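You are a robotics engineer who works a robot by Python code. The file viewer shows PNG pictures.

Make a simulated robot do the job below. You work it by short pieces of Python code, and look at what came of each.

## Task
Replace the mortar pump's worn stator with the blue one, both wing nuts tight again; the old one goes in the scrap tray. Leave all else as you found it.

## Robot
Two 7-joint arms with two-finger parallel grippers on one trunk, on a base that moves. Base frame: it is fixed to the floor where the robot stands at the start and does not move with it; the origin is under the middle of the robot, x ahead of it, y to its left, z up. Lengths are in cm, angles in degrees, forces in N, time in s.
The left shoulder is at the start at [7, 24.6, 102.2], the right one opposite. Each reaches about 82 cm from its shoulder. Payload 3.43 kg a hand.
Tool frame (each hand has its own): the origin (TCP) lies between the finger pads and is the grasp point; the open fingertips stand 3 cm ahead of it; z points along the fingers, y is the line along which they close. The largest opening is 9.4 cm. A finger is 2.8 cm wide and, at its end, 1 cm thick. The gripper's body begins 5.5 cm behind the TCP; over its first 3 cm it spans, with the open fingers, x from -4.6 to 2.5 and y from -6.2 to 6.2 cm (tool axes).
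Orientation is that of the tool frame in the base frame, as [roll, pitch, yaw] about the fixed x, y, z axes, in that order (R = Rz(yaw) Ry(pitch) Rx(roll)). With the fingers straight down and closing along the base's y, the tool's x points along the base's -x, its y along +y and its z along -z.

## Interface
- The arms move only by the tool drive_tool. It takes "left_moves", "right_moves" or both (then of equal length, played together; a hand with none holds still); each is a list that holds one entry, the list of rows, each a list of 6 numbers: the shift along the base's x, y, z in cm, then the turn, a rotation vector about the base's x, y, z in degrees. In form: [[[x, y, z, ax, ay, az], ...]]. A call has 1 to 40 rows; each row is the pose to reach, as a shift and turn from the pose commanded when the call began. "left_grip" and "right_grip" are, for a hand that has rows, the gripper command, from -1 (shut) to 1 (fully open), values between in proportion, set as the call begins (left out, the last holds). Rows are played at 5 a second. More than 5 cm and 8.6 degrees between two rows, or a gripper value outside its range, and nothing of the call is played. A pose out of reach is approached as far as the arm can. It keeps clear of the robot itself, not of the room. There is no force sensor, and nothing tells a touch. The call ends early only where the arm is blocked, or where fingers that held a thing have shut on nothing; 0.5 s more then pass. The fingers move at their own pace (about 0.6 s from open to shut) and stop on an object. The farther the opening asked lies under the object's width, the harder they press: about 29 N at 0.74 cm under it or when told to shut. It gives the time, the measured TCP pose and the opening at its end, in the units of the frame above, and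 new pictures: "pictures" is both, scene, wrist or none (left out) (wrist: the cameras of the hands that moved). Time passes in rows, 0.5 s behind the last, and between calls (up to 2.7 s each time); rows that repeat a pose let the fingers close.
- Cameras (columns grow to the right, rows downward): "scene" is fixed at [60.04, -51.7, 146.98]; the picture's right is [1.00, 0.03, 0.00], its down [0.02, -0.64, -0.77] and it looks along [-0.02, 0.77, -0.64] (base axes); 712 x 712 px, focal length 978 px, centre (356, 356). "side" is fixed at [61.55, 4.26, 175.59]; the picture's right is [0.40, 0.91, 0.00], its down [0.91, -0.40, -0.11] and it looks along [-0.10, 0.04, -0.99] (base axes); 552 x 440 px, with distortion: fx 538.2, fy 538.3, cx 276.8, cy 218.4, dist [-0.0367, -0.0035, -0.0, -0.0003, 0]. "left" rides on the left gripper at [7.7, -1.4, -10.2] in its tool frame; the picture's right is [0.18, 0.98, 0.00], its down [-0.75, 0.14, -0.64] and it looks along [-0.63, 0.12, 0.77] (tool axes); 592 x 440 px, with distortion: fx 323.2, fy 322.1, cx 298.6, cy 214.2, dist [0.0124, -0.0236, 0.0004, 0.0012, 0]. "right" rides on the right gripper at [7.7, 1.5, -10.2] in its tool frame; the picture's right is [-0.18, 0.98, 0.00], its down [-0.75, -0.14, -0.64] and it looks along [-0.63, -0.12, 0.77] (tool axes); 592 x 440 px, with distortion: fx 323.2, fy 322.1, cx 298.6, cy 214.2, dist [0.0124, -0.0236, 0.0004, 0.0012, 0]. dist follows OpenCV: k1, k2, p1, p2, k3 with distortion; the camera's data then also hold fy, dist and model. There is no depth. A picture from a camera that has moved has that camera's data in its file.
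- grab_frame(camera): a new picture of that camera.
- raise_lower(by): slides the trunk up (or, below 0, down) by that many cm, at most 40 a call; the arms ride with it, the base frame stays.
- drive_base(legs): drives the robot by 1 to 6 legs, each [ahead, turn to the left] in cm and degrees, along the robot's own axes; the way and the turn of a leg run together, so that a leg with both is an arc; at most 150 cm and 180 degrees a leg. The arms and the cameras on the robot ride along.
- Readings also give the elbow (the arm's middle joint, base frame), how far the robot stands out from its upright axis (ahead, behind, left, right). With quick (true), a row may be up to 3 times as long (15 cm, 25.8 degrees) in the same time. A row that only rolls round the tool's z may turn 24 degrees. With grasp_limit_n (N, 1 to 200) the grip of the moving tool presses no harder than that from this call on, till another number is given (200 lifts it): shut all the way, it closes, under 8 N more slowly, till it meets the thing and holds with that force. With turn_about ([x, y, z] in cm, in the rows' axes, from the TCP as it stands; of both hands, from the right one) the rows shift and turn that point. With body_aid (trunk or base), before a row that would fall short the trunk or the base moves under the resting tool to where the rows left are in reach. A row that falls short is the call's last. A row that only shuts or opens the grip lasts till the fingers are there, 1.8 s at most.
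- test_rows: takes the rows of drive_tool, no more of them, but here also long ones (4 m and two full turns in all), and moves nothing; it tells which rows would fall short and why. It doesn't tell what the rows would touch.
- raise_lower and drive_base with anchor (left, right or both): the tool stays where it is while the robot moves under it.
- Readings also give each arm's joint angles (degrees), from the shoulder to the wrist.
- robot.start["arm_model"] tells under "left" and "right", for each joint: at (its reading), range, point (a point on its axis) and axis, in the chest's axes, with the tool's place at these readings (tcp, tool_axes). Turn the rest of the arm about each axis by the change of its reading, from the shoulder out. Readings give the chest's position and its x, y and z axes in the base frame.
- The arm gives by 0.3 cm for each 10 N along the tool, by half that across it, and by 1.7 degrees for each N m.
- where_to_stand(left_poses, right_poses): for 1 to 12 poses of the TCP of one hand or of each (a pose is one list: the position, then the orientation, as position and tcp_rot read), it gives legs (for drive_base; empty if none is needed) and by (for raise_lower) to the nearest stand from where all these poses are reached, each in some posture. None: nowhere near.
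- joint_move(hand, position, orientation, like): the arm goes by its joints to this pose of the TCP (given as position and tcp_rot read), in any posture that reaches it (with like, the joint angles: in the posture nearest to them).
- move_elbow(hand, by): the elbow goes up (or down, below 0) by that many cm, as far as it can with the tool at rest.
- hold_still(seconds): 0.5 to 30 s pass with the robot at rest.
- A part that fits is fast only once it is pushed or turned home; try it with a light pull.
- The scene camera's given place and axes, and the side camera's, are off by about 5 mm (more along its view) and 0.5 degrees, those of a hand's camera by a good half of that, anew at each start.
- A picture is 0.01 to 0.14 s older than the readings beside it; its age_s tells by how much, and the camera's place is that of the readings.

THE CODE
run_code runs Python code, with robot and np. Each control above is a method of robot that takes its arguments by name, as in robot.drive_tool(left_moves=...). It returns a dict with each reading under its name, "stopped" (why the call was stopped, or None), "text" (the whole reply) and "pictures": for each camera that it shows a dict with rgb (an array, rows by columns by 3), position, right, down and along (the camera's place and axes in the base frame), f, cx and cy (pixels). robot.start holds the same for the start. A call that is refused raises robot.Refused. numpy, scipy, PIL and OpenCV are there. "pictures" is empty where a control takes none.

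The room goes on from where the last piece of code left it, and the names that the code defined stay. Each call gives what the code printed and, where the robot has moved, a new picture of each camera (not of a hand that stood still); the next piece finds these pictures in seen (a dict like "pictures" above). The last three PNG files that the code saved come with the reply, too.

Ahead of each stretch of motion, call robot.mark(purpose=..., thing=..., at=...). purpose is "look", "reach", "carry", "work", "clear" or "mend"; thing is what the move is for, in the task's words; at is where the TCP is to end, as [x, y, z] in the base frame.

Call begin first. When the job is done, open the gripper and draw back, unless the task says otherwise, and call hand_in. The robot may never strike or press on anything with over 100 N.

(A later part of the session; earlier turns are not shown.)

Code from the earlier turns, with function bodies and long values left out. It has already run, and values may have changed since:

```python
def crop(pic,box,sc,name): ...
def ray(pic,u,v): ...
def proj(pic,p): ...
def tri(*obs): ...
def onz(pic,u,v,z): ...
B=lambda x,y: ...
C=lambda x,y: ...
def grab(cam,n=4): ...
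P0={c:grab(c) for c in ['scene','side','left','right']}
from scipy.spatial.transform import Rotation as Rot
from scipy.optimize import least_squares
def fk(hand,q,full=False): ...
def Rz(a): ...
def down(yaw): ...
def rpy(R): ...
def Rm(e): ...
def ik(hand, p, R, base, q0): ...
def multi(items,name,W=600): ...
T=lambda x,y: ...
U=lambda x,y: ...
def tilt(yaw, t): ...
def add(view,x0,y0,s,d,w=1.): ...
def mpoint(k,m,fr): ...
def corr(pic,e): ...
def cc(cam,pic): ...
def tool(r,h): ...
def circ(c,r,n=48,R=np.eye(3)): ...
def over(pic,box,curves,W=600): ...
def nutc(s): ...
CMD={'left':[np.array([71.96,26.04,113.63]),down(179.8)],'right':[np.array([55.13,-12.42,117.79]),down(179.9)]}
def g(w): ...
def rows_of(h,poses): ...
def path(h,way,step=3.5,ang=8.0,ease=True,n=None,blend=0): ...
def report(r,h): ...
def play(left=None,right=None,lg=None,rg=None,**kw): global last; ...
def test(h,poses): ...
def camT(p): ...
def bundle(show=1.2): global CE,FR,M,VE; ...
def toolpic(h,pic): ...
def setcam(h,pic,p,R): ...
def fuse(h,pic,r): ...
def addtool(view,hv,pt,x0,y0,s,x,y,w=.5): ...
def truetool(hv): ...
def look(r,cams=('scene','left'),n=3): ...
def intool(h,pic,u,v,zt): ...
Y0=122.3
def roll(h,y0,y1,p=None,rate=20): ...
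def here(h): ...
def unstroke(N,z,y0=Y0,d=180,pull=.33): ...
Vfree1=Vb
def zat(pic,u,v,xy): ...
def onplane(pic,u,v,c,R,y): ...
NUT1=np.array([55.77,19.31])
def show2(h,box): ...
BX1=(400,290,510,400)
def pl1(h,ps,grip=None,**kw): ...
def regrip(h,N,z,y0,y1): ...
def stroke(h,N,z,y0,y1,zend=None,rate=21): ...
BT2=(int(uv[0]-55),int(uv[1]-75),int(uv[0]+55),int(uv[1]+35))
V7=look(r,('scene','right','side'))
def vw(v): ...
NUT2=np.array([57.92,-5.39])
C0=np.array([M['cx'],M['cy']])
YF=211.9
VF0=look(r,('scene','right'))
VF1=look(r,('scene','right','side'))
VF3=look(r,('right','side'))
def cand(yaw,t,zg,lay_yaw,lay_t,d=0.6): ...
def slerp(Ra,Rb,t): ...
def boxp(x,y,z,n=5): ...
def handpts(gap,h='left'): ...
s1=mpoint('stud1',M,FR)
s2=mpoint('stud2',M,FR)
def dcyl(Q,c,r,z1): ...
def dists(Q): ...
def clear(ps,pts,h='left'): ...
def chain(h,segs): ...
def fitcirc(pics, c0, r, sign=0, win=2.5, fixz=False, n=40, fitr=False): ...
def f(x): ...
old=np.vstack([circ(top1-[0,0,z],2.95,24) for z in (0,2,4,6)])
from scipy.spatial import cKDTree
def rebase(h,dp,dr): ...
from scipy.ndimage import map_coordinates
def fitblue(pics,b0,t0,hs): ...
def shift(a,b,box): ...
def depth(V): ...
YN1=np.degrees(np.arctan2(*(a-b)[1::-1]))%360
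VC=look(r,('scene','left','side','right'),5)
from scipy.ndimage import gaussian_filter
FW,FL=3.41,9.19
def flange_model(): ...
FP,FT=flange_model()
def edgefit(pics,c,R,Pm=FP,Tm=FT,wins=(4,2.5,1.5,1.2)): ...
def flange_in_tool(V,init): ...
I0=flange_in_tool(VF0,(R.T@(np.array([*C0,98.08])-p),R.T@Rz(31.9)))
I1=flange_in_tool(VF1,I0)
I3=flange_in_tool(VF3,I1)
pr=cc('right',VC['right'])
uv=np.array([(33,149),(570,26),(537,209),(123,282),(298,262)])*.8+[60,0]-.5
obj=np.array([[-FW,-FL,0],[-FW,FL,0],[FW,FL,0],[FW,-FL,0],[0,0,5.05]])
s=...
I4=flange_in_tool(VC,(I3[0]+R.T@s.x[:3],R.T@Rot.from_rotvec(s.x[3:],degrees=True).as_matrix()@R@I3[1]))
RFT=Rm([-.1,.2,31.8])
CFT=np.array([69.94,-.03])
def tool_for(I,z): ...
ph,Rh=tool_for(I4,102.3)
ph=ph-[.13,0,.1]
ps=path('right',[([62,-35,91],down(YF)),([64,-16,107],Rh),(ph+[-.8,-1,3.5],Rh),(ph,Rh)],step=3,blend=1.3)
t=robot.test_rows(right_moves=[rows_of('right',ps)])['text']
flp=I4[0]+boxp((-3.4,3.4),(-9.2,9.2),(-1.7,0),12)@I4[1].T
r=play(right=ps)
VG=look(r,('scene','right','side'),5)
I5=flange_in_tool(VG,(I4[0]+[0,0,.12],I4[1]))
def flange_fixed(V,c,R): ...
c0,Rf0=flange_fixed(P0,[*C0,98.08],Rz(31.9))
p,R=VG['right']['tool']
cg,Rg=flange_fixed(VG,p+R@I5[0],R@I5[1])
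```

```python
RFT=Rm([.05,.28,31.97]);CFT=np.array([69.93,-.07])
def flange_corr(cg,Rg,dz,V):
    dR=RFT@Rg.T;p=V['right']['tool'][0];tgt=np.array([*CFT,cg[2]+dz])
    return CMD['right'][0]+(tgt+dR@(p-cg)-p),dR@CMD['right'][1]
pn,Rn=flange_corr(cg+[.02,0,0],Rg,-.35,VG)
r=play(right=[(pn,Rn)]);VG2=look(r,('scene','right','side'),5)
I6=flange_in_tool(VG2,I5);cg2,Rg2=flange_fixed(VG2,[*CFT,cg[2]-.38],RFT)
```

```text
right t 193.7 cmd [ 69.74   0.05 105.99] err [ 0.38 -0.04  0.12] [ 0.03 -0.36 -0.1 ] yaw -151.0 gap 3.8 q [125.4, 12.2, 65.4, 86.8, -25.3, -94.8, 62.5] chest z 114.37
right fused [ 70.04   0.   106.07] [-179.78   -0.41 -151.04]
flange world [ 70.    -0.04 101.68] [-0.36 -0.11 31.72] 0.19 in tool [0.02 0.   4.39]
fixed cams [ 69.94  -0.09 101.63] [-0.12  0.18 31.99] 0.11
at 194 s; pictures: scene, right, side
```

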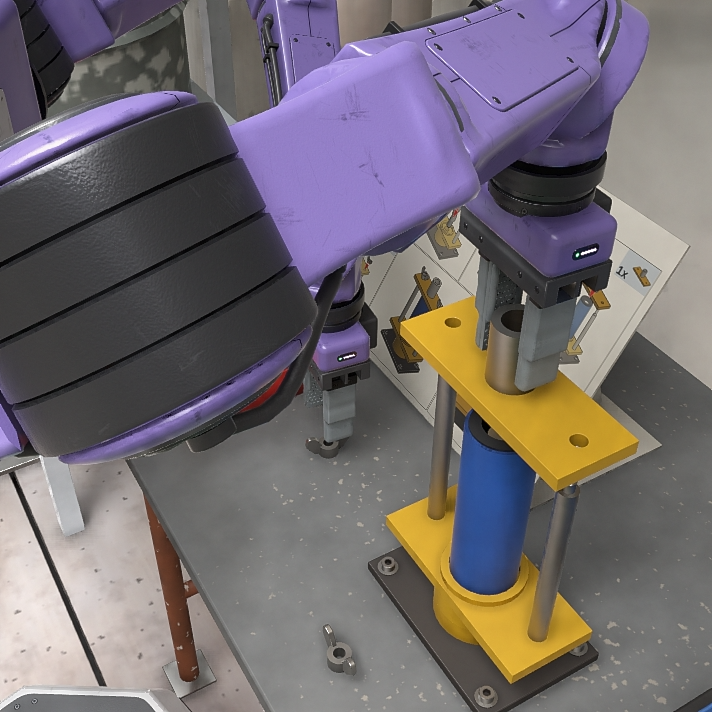

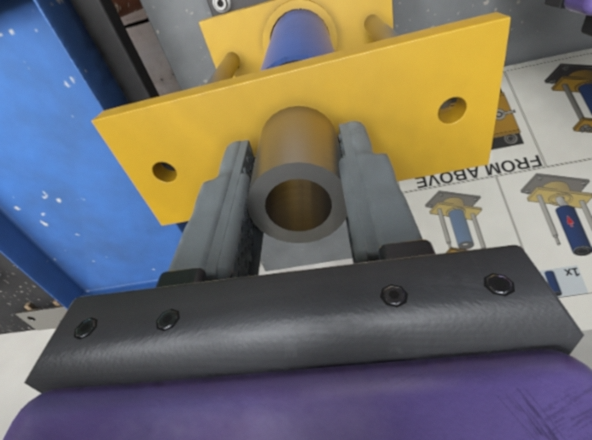

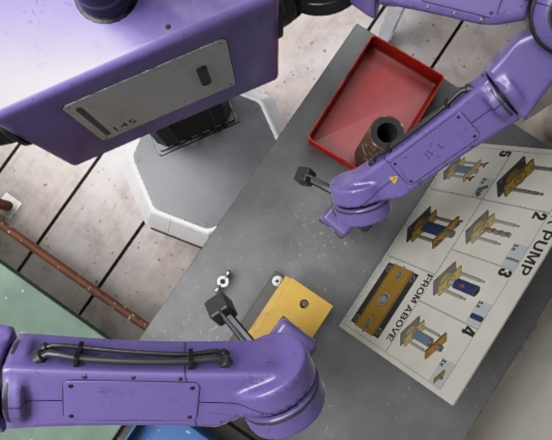

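```python
pc0,Rc0=here('right');z0=cg2[2]
r=play(right=[(pc0-[0,0,d],Rc0) for d in (.3,.6,.9)]);V=look(r,('scene','right','side'))
c_,R_=flange_fixed(V,[*CFT,V['right']['tool'][0][2]-4.42],RFT)
if c_[2]<z0-.75:
    r=play(right=[(pc0-[0,0,d],Rc0) for d in (1.5,2.2,2.7,3.05,3.4)]);V=look(r,('scene','right','side'))
    c_,R_=flange_fixed(V,[*CFT,V['right']['tool'][0][2]-4.45],RFT)
I7=flange_in_tool(V,I6);VG3=V
multi([(VF0['right'],(60,0,540,300)),(V['right'],(60,0,540,300)),(VF0['scene'],(390,280,660,550)),(V['scene'],(390,280,660,550))],'a.png')
```

```text
right t 194.6 cmd [ 69.74   0.05 105.09] err [ 0.25 -0.19  0.21] [ 0.03 -0.36 -0.1 ] yaw -151.0 gap 3.8 q [124.9, 12.4, 64.9, 87.5, -26.4, -93.5, 62.2] chest z 114.37
right fused [ 69.95  -0.12 105.26] [-179.77   -0.4  -151.03]
fixed cams [ 69.89  -0.16 100.73] [-0.11  0.08 32.16] 0.1
right t 195.9 cmd [ 69.74   0.05 102.59] err [ 0.25 -0.12  0.12] [ 0.03 -0.36 -0.1 ] yaw -151.0 gap 3.8 q [123.2, 12.1, 63.4, 88.7, -29.4, -89.8, 61.5] chest z 114.37
right fused [ 70.04  -0.07 102.66] [-179.7    -0.4  -151.03]
fixed cams [69.89 -0.15 98.19] [-0.1   0.06 32.24] 0.1
flange world [70.01 -0.11 98.18] [-0.46 -0.15 32.08] 0.13 in tool [0.02 0.   4.48]
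at 196 s; pictures: scene, right, side, a.png
```

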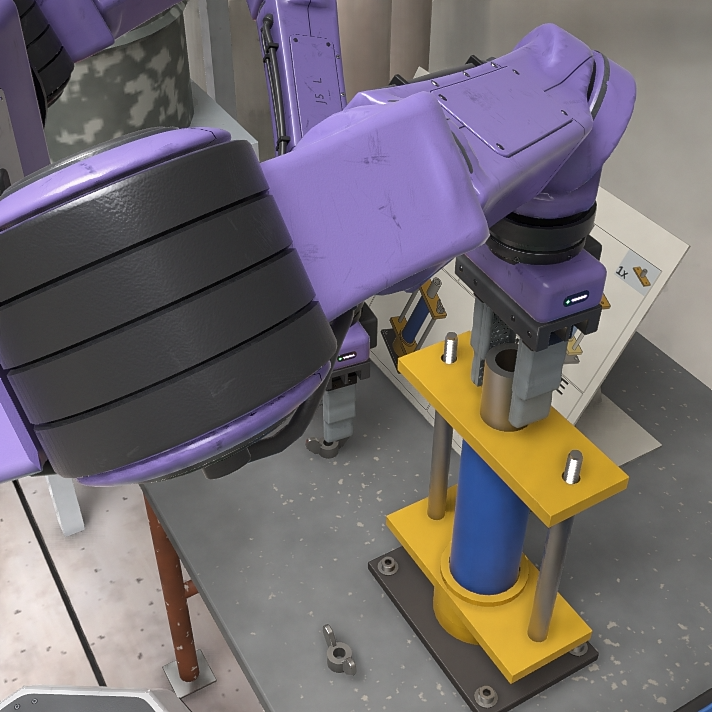

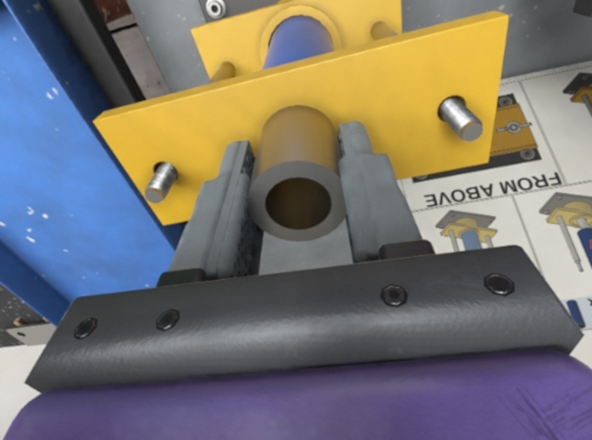

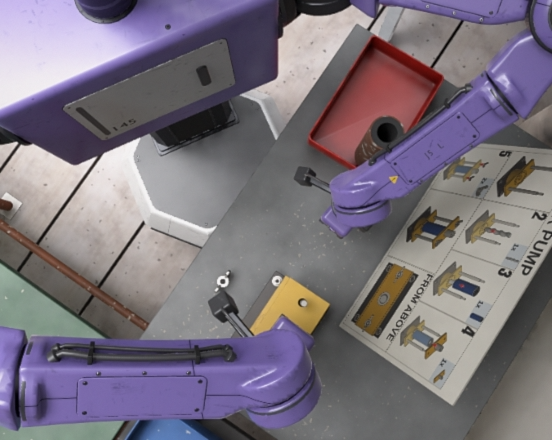

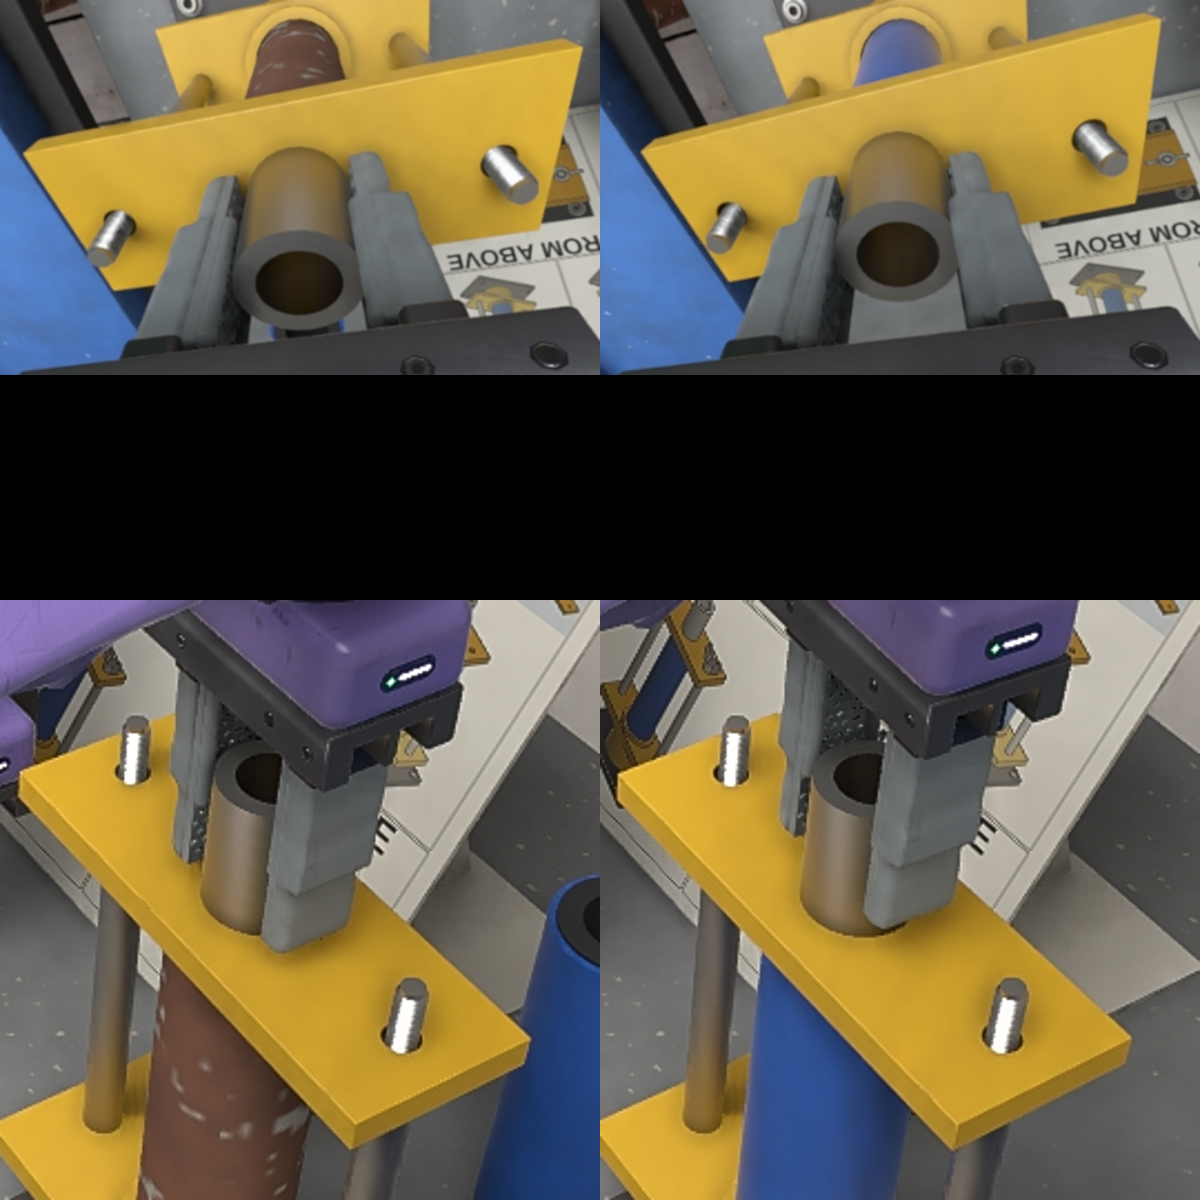

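```python
scc=cc('scene',V7['scene']);a=onz(scc,BT2[0]+(981-600)*110/600-.5,BT2[1]+482*110/600-.5,76.62);b=onz(scc,BT2[0]+(850-600)*110/600-.5,BT2[1]+290*110/600-.5,76.62)
YN2=np.degrees(np.arctan2(*(a-b)[1::-1]))%360;print(a,b,YN2)
print(fitcirc([cc('scene',VC['scene']),cc('side',VC['side'])],[*NUT2,75.11],.52,1,fixz=True,win=1.5))
robot.mark(purpose='work',thing='top flange',at=[*C0,102.6])
pc1=pc0+[.02,.07,-3.4]
r=play(right=[(pc1-[0,0,d],Rc0) for d in (.15,.4,.65)]);V=look(r,('scene','right','side'));flange_fixed(V,c_,R_)
YN2=303.5;T2c=NUT2-[.22,-.05]
segs=chain('right',[([(pc1+[0,0,5],Rc0)],dict(step=2.2,ease=False)),
 ([([62,-4,108],down(232)),([*T2c,103],down(250)),([*T2c,81.5],down(YN2))],dict(step=3.2,blend=1))])
clear(segs[1],handpts(5.8,'right'),'right')
t=robot.test_rows(right_moves=[rows_of('right',segs[0]+segs[1]+[([*T2c,77],down(YN2))])])['text'];print(t);assert 'every row' in t
robot.mark(purpose='reach',thing='right wing nut',at=[*NUT2,77.05])
r=play(right=[here('right')]+segs[0]+segs[1],rg=g(5.4));VH=look(r,('scene','right','side','left'),5)
flange_fixed(VH,c_,R_)
multi([(VH['scene'],(390,310,640,560)),(V7['scene'],(390,310,640,560)),(VH['side'],(215,270,345,420)),(VH['right'],(220,50,370,200))],'a.png')
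```

```text
[58.99 -7.32 76.62] [56.88 -4.06 76.62] 302.91252968112144
(array([57.88, -5.35, 75.11]), 0.52, 0.13)
right t 196.7 cmd [ 69.76   0.12 101.94] err [ 0.23 -0.14  0.74] [ 0.07 -0.23 -0.1 ] yaw -151.0 gap 3.8 q [122.9, 11.9, 63.3, 88.4, -29.3, -89.6, 61.1] chest z 114.28
right fused [ 69.93  -0.   102.64] [-179.95   -0.44 -151.02]
fixed cams [69.89 -0.1  98.11] [ 0.12  0.4  32.44] 0.11
{'rod1': (4.7, 0), 'rod2': (5.1, 0), 'rotor': (5.3, 12), 'blue': (19.2, 0), 'board': (19.5, 12), 'tray': (26.5, 12), 'table': (4.6, 12), 'low': (4.8, 12), 'nut1': (19.4, 12), 'chest': (13.0, 10)}
every row is in reach
right t 201.5 cmd [57.7  -5.34 81.5 ] err [ 0.24 -0.13  0.22] [-0.28  0.06 -0.1 ] yaw -56.6 gap 5.37 q [89.9, 29.0, 66.3, 117.2, -77.8, -82.0, -9.8] chest z 114.49
left fused [55.79 19.48 81.43] [-179.9    -0.03 -154.95]
right fused [57.98 -5.48 81.75] [179.82  -0.12 -56.69]
fixed cams [69.88 -0.15 98.16] [-0.05  0.37 32.3 ] 0.16
at 201 s; pictures: scene, right, side, a.png
```

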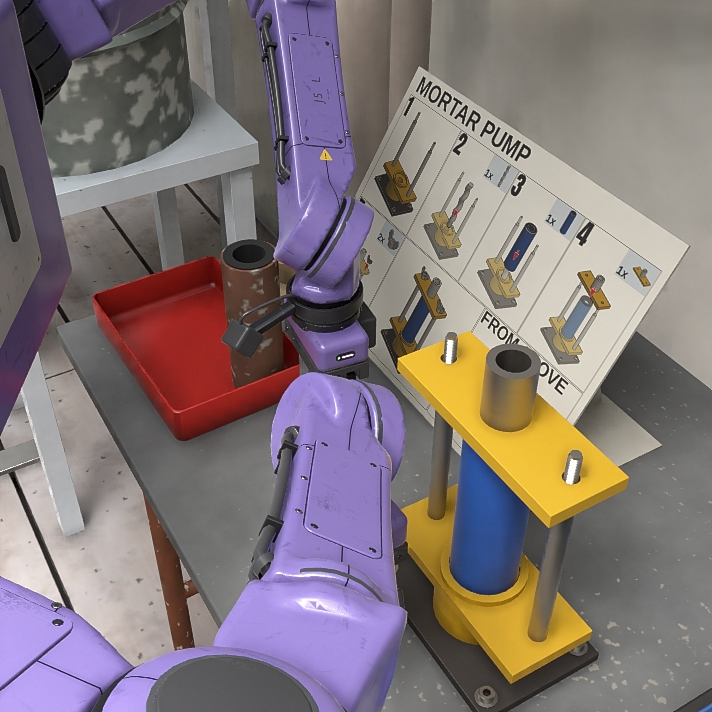

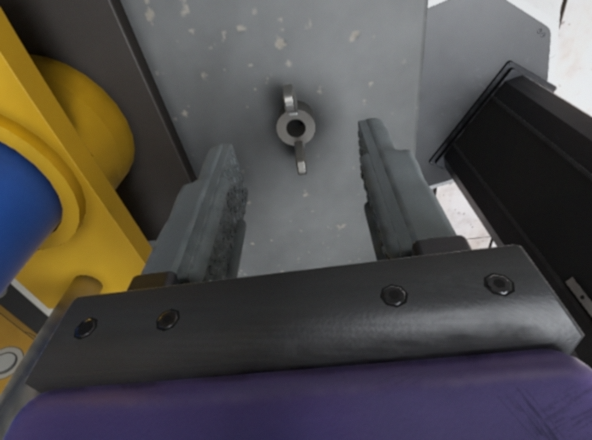

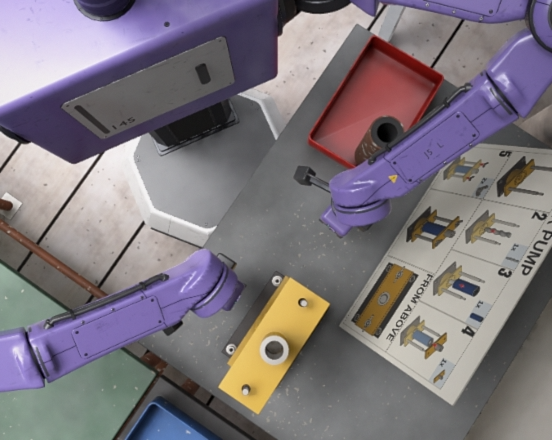

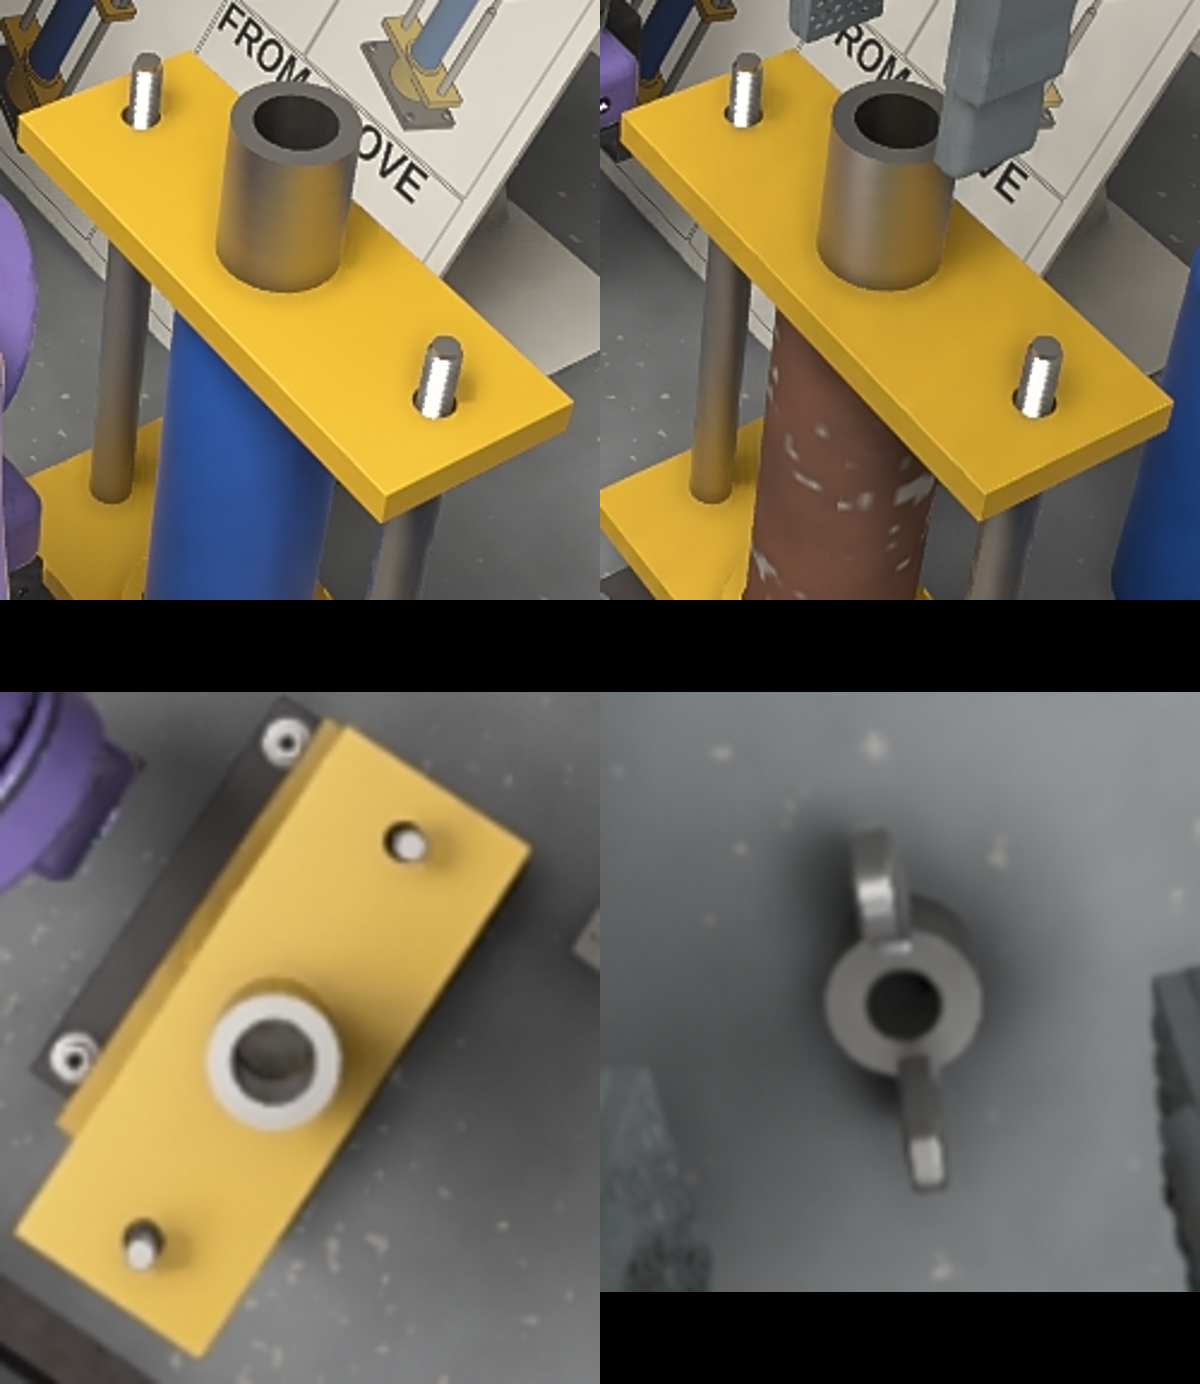

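```python
def nutfit(h,V,c0,win=4):
    c,rr,e=fitcirc([cc(h,V[h])],c0,.52,1,fixz=True,win=win);p,R=V[h]['tool'];print(h,'nut',c,e,'in tool',(R.T@(c-p)).round(2));return c
c=nutfit('left',VH,[*NUT1,75.11]);p=VH['left']['tool'][0]
T1c=CMD['left'][0][:2]+c[:2]-p[:2];print(T1c)
robot.mark(purpose='reach',thing='left wing nut',at=[*NUT1,77.05])
r=play(left=path('left',[([*T1c,77.05],down(YN1))],step=1.6));Va=look(r);c=nutfit('left',Va,[*NUT1,75.11])
assert np.linalg.norm(c[:2]-Va['left']['tool'][0][:2])<.3
r=play(left=[here('left')],lg=-1);Vb=look(r);c=nutfit('left',Vb,c);Vpick1=Vb
multi([(Va['left'],(220,100,370,250)),(Vb['left'],(220,100,370,250)),(Vfree1['left'],(220,100,370,250))],'a.png')
S1=s1[:2];S2=s2[:2]
ps=path('left',[([*T1c,82],down(YN1)),([58,16,103],down(245)),([64,8.5,107.5],down(285)),([*S1,106],down(Y0+180)),([*S1,104.2],down(Y0+180))],step=3,blend=1)
clear(ps,handpts(2));print(min(float(cKDTree(old).query(q+handpts(2)@Rq.T)[0].min()) for q,Rq in ps))
test('left',ps+[([*S1,101.8],down(Y0+180-a)) for a in range(0,181,20)])
```

```text
left nut [55.93 19.32 75.11] 0.1 in tool [-0.06 -0.19  6.32]
[55.90907491 19.1518745 ]
left t 202.7 cmd [55.91 19.15 77.05] err [0.05 0.12 0.19] [-0.13  0.05  0.1 ] yaw -155.0 gap 4.36 q [105.0, 47.1, 38.1, 127.6, -92.4, -60.6, 123.8] chest z 114.3
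left fused [55.93 19.18 77.2 ] [-179.92   -0.06 -154.98]
left nut [56.01 19.32 75.11] 0.25 in tool [-0.13  0.1   2.09]
left t 203.3 cmd [55.91 19.15 77.05] err [0.06 0.12 0.15] [-0.18 -0.08  0.2 ] yaw -154.9 gap 2.01 q [104.9, 47.1, 38.1, 127.6, -92.4, -60.5, 123.8] chest z 114.3
left fused [55.94 19.17 77.16] [-179.86   -0.02 -154.92]
left nut [56.06 19.27 75.11] 0.19 in tool [-0.15  0.04  2.05]
{'rod1': (0.8, 17), 'rod2': (12.2, 17), 'rotor': (6.5, 17), 'blue': (17.0, 17), 'board': (9.6, 0), 'tray': (5.6, 0), 'table': (1.6, 0), 'low': (8.8, 0), 'nut1': (-1.3, 0), 'chest': (8.1, 0)}
wrist dist 29.2 42.8
3.643032625142231
every row is in reach
at 203 s; pictures: scene, left, side, a.png
```

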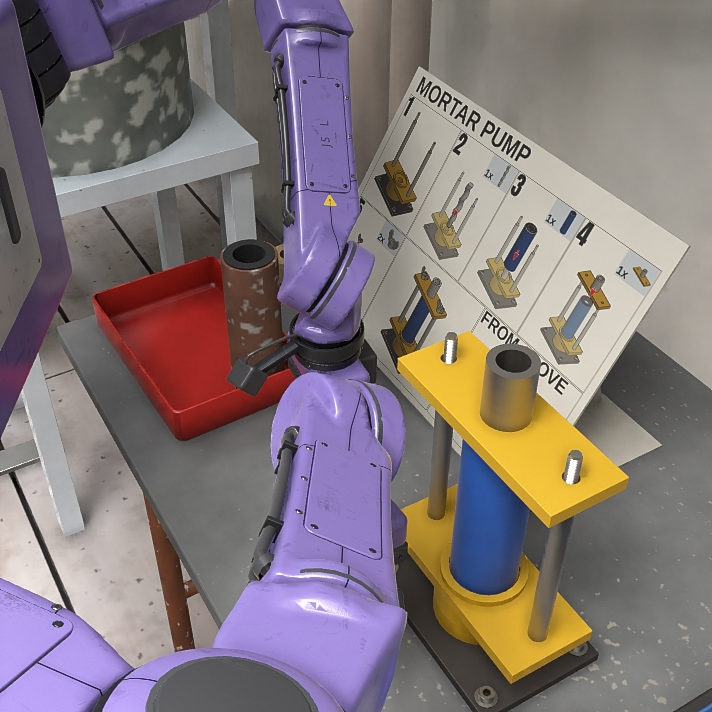

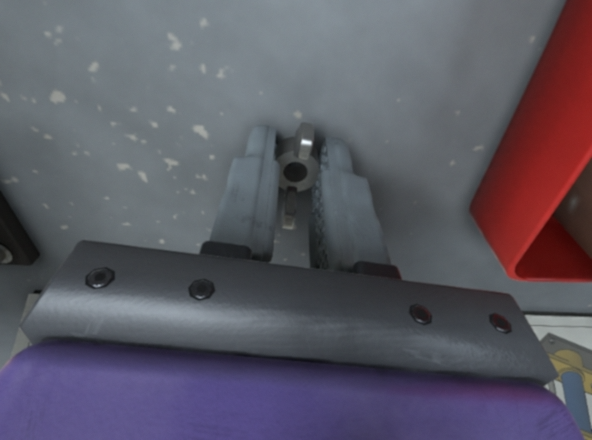

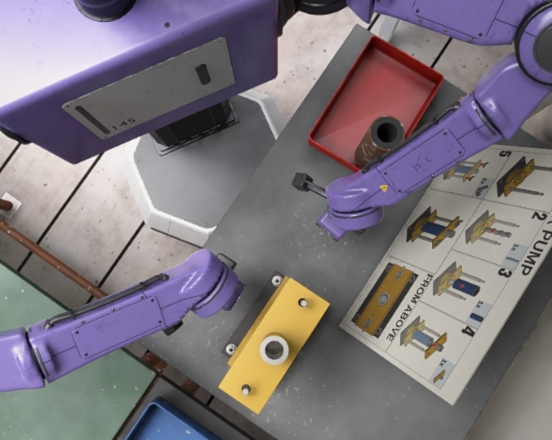

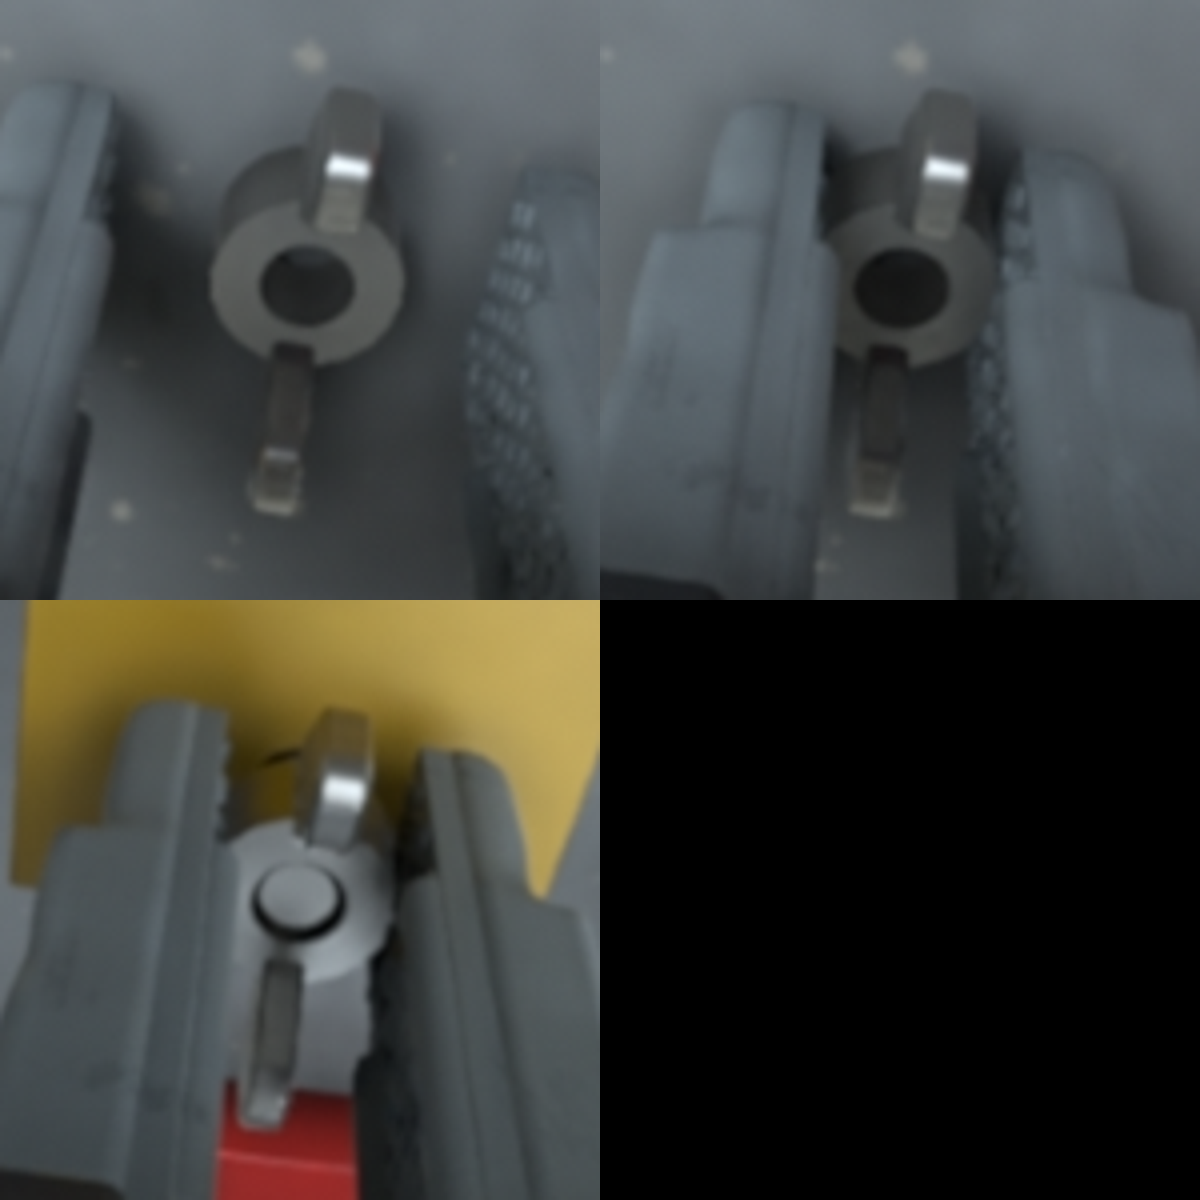

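```python
N1=S1-[.05,.1]
ps=path('left',[([*T1c,82],down(YN1)),([58,16,103],down(245)),([64,8.5,107.5],down(285)),([*N1,106],down(Y0+180)),([*N1,104.1],down(Y0+180))],step=2.8,ang=7,blend=1)
robot.mark(purpose='carry',thing='left wing nut',at=[*S1,101.85])
r=play(left=ps);Va=look(r,n=6)
p,R=Va['left']['tool'];c=nutfit('left',Va,p+R@[0,0,1.92],2)
cs=[circ(s1,.4),circ([*S1,98.1],.5),[p+R@np.array(a) for a in [(1.38,1.11,3),(1.38,-1.11,3),(-1.38,-1.11,3)]],circ(p+R@[0,0,3.17],1.05)]
multi([(Vb['left'],(220,100,370,250)),over(cc('left',Va['left']),(245,100,345,200),cs),over(cc('scene',Va['scene']),(410,290,495,375),cs),(Va['scene'],(410,290,495,375))],'a.png')
```

```text
left t 207.8 cmd [ 66.08   5.98 104.1 ] err [ 0.06 -0.01  0.17] [-0.02  0.22  0.  ] yaw -57.7 gap 2.01 q [159.6, -5.3, 27.0, 105.3, 11.6, -63.8, 170.2] chest z 114.17
left fused [ 66.15   5.97 104.17] [179.88   0.08 -57.68]
left nut [ 66.08   6.01 102.25] 0.12 in tool [-0.06  0.03  1.92]
at 208 s; pictures: scene, left, side, a.png
```

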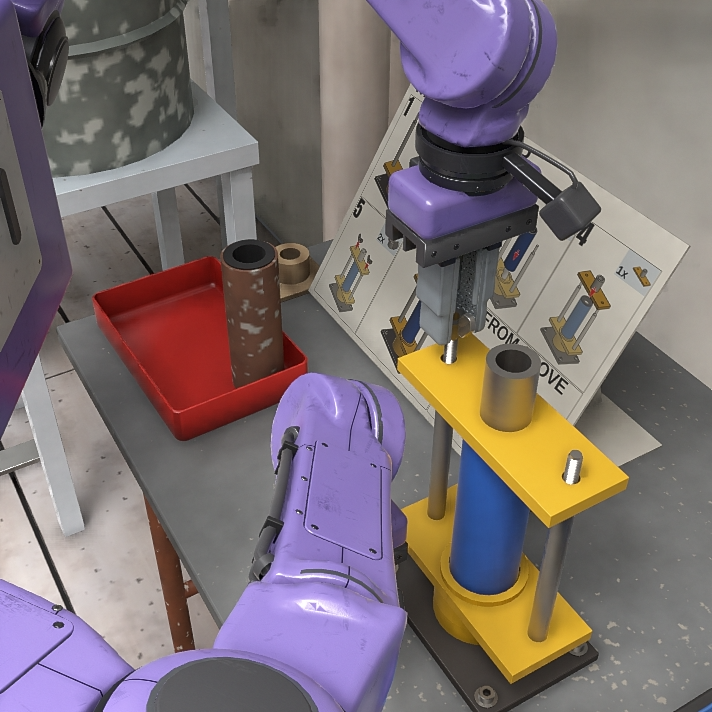

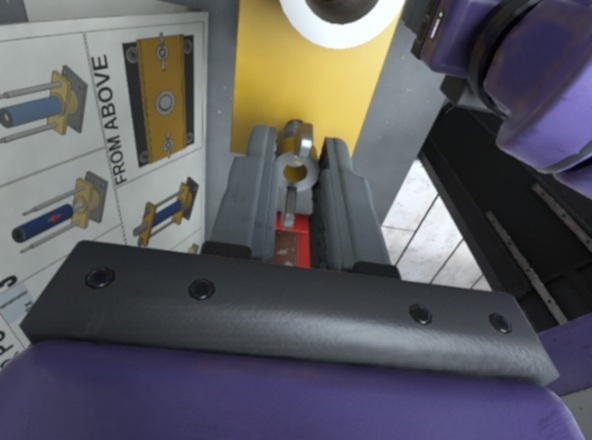

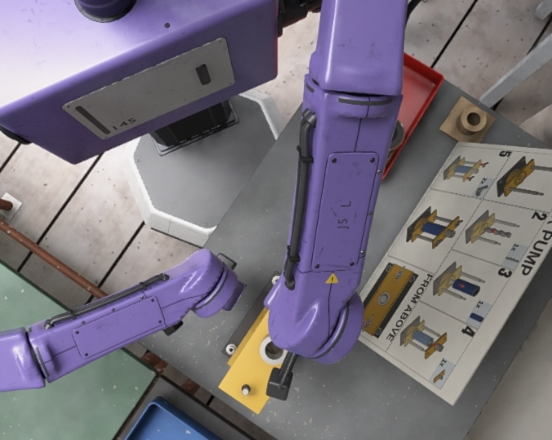

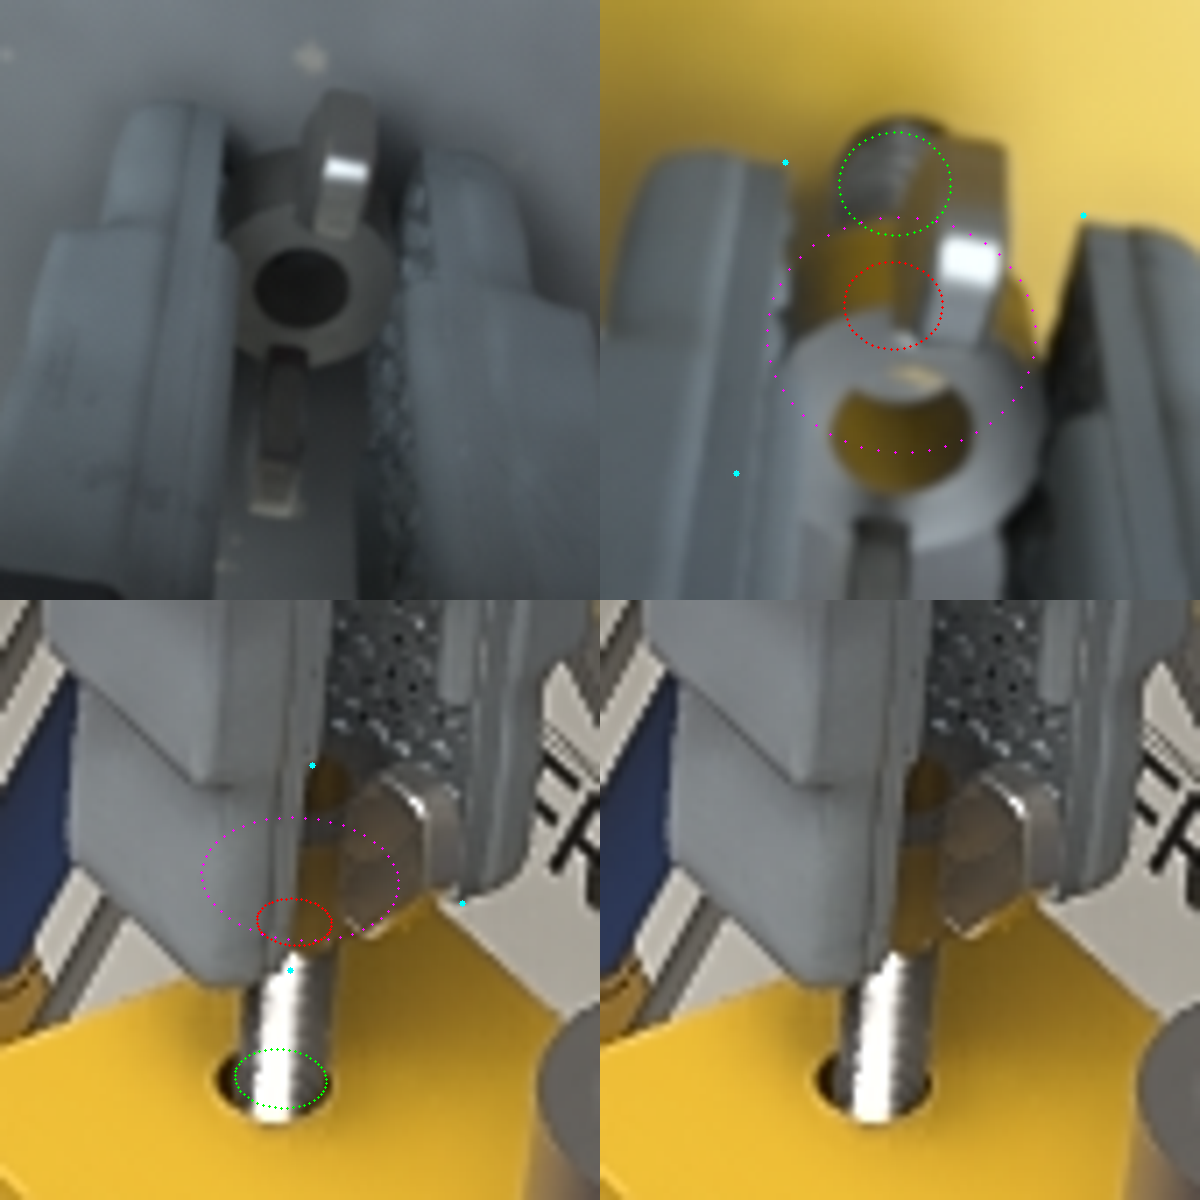

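```python
sh,q=shift(Vfree1['scene'],Va['scene'],(422,315,446,350));pf=np.array([66.15,6.08,102.2]);off=down(Y0+180)@[0,2.2,0]
print(sh,q,(proj(scc,p+off)-proj(scc,pf+off)).round(2))
N1=N1+[.04,.08]
r=play(left=[([*N1,z],down(Y0+180)) for z in (103.9,103.6,103.3,103.0,102.8)]);Vb=look(r)
if Vb['left']['tool'][0][2]<103.1:
    r=play(left=[([*N1,z],down(Y0+180)) for z in (102.4,102.0,101.65)]);Vb=look(r)
show2('left',BX1)
```

```text
[  1.09 -20.79] 0.958 [  1.42 -20.39]
left t 209.1 cmd [ 66.12   6.06 102.8 ] err [ 0.11 -0.02  0.23] [-0.02  0.22 -0.1 ] yaw -57.8 gap 2.01 q [158.5, -5.8, 26.6, 105.9, 10.9, -61.5, 169.3] chest z 114.17
left fused [ 66.27   6.09 102.94] [179.9    0.21 -57.83]
left t 210.0 cmd [ 66.12   6.06 101.65] err [-0.03  0.07  0.31] [-0.16  0.25 -0.1 ] yaw -57.8 gap 2.01 q [157.5, -6.3, 26.2, 106.3, 10.4, -59.6, 168.6] chest z 114.18
left fused [ 66.14   6.11 101.99] [179.81   0.04 -57.78]
at 210 s; pictures: scene, left, side, a.png
```

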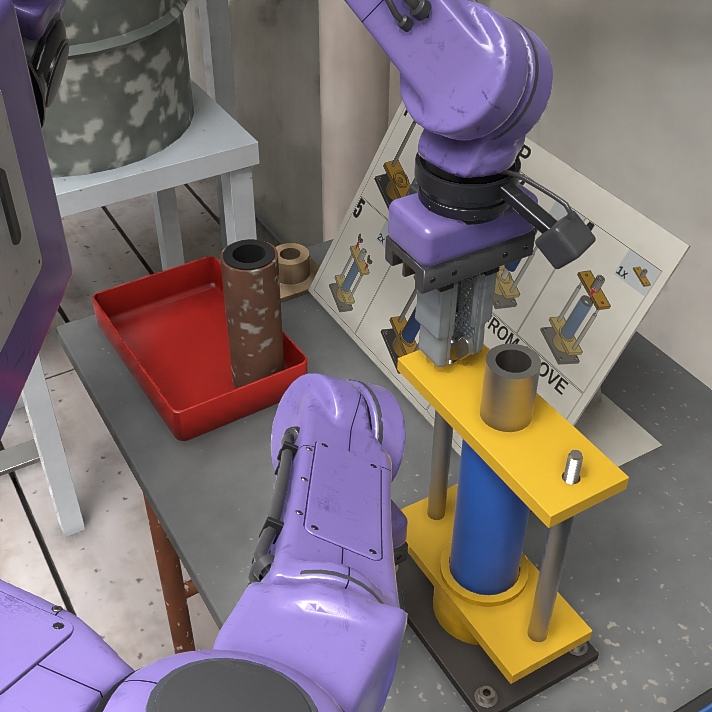

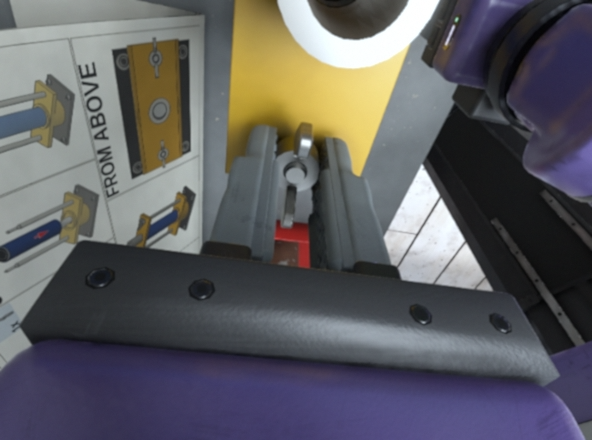

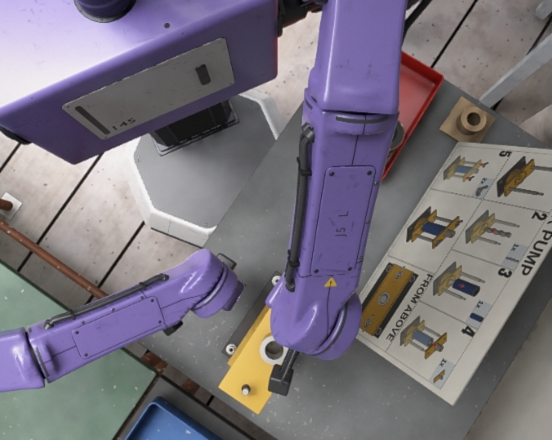

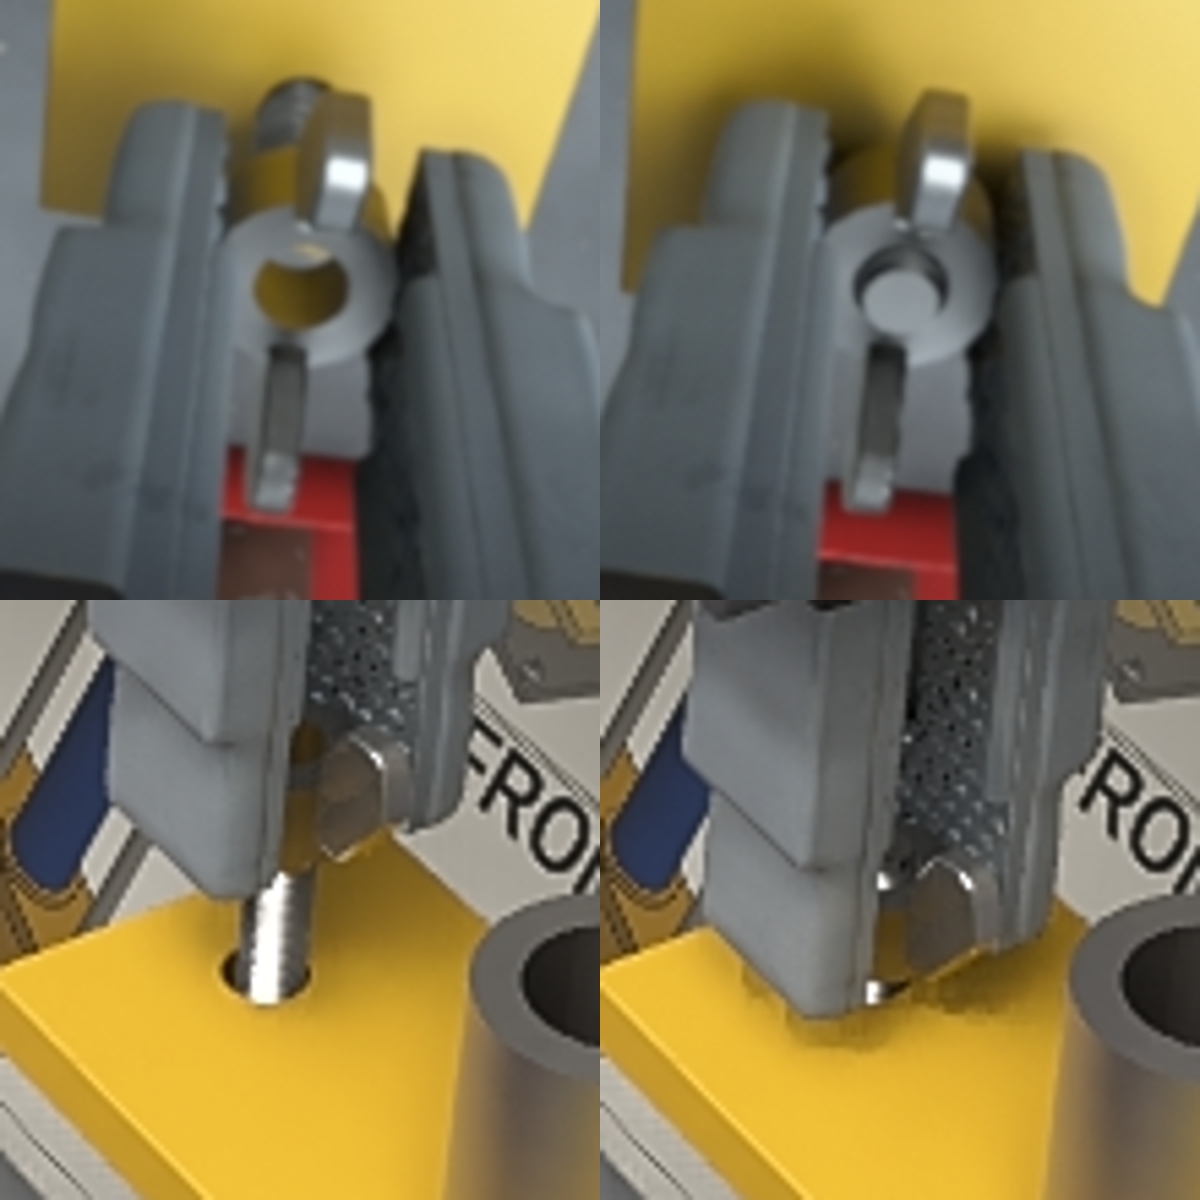

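```python
robot.mark(purpose='work',thing='left wing nut',at=[*S1,101.25])
Va=Vb;N1=np.array([66.08,6.05])
ps=roll('left',Y0+180,Y0,[*N1,101.6],rate=18);test('left',ps)
r=play(left=ps);Vc=look(r)
r=play(left=[([*N1,102.1],down(Y0))]);Vb=look(r)
print(shift(Vc['scene'],Vb['scene'],(415,335,446,372)))
Va=Vc;show2('left',BX1)
```

```text
left hand would fall short: row 12 (row 12: the arm would meet the robot's body; short by 0.0 cm and 163.0 degrees; another posture of the arm reaches the last pose; with body_aid the robot looks for a place from which the rows are in reach)
left t 213.0 cmd [ 66.08   6.05 101.6 ] err [0.12 0.08 0.34] [-0.2  -0.25  0.6 ] yaw 122.9 gap 2.01 q [128.6, 25.5, 59.2, 106.6, -34.5, -84.0, 33.6] chest z 114.37
left fused [ 66.21   6.15 101.88] [179.95   0.36 122.89]
left t 213.4 cmd [ 66.08   6.05 102.1 ] err [ 0.12  0.08 -0.16] [-0.2  -0.25  0.6 ] yaw 122.9 gap 2.01 q [128.9, 25.6, 59.2, 106.9, -34.4, -84.0, 33.6] chest z 114.28
left fused [ 66.21   6.14 101.88] [179.97   0.34 122.84]
(array([-0.02, -0.02]), 0.998)
at 213 s; pictures: scene, left, side, a.png
```

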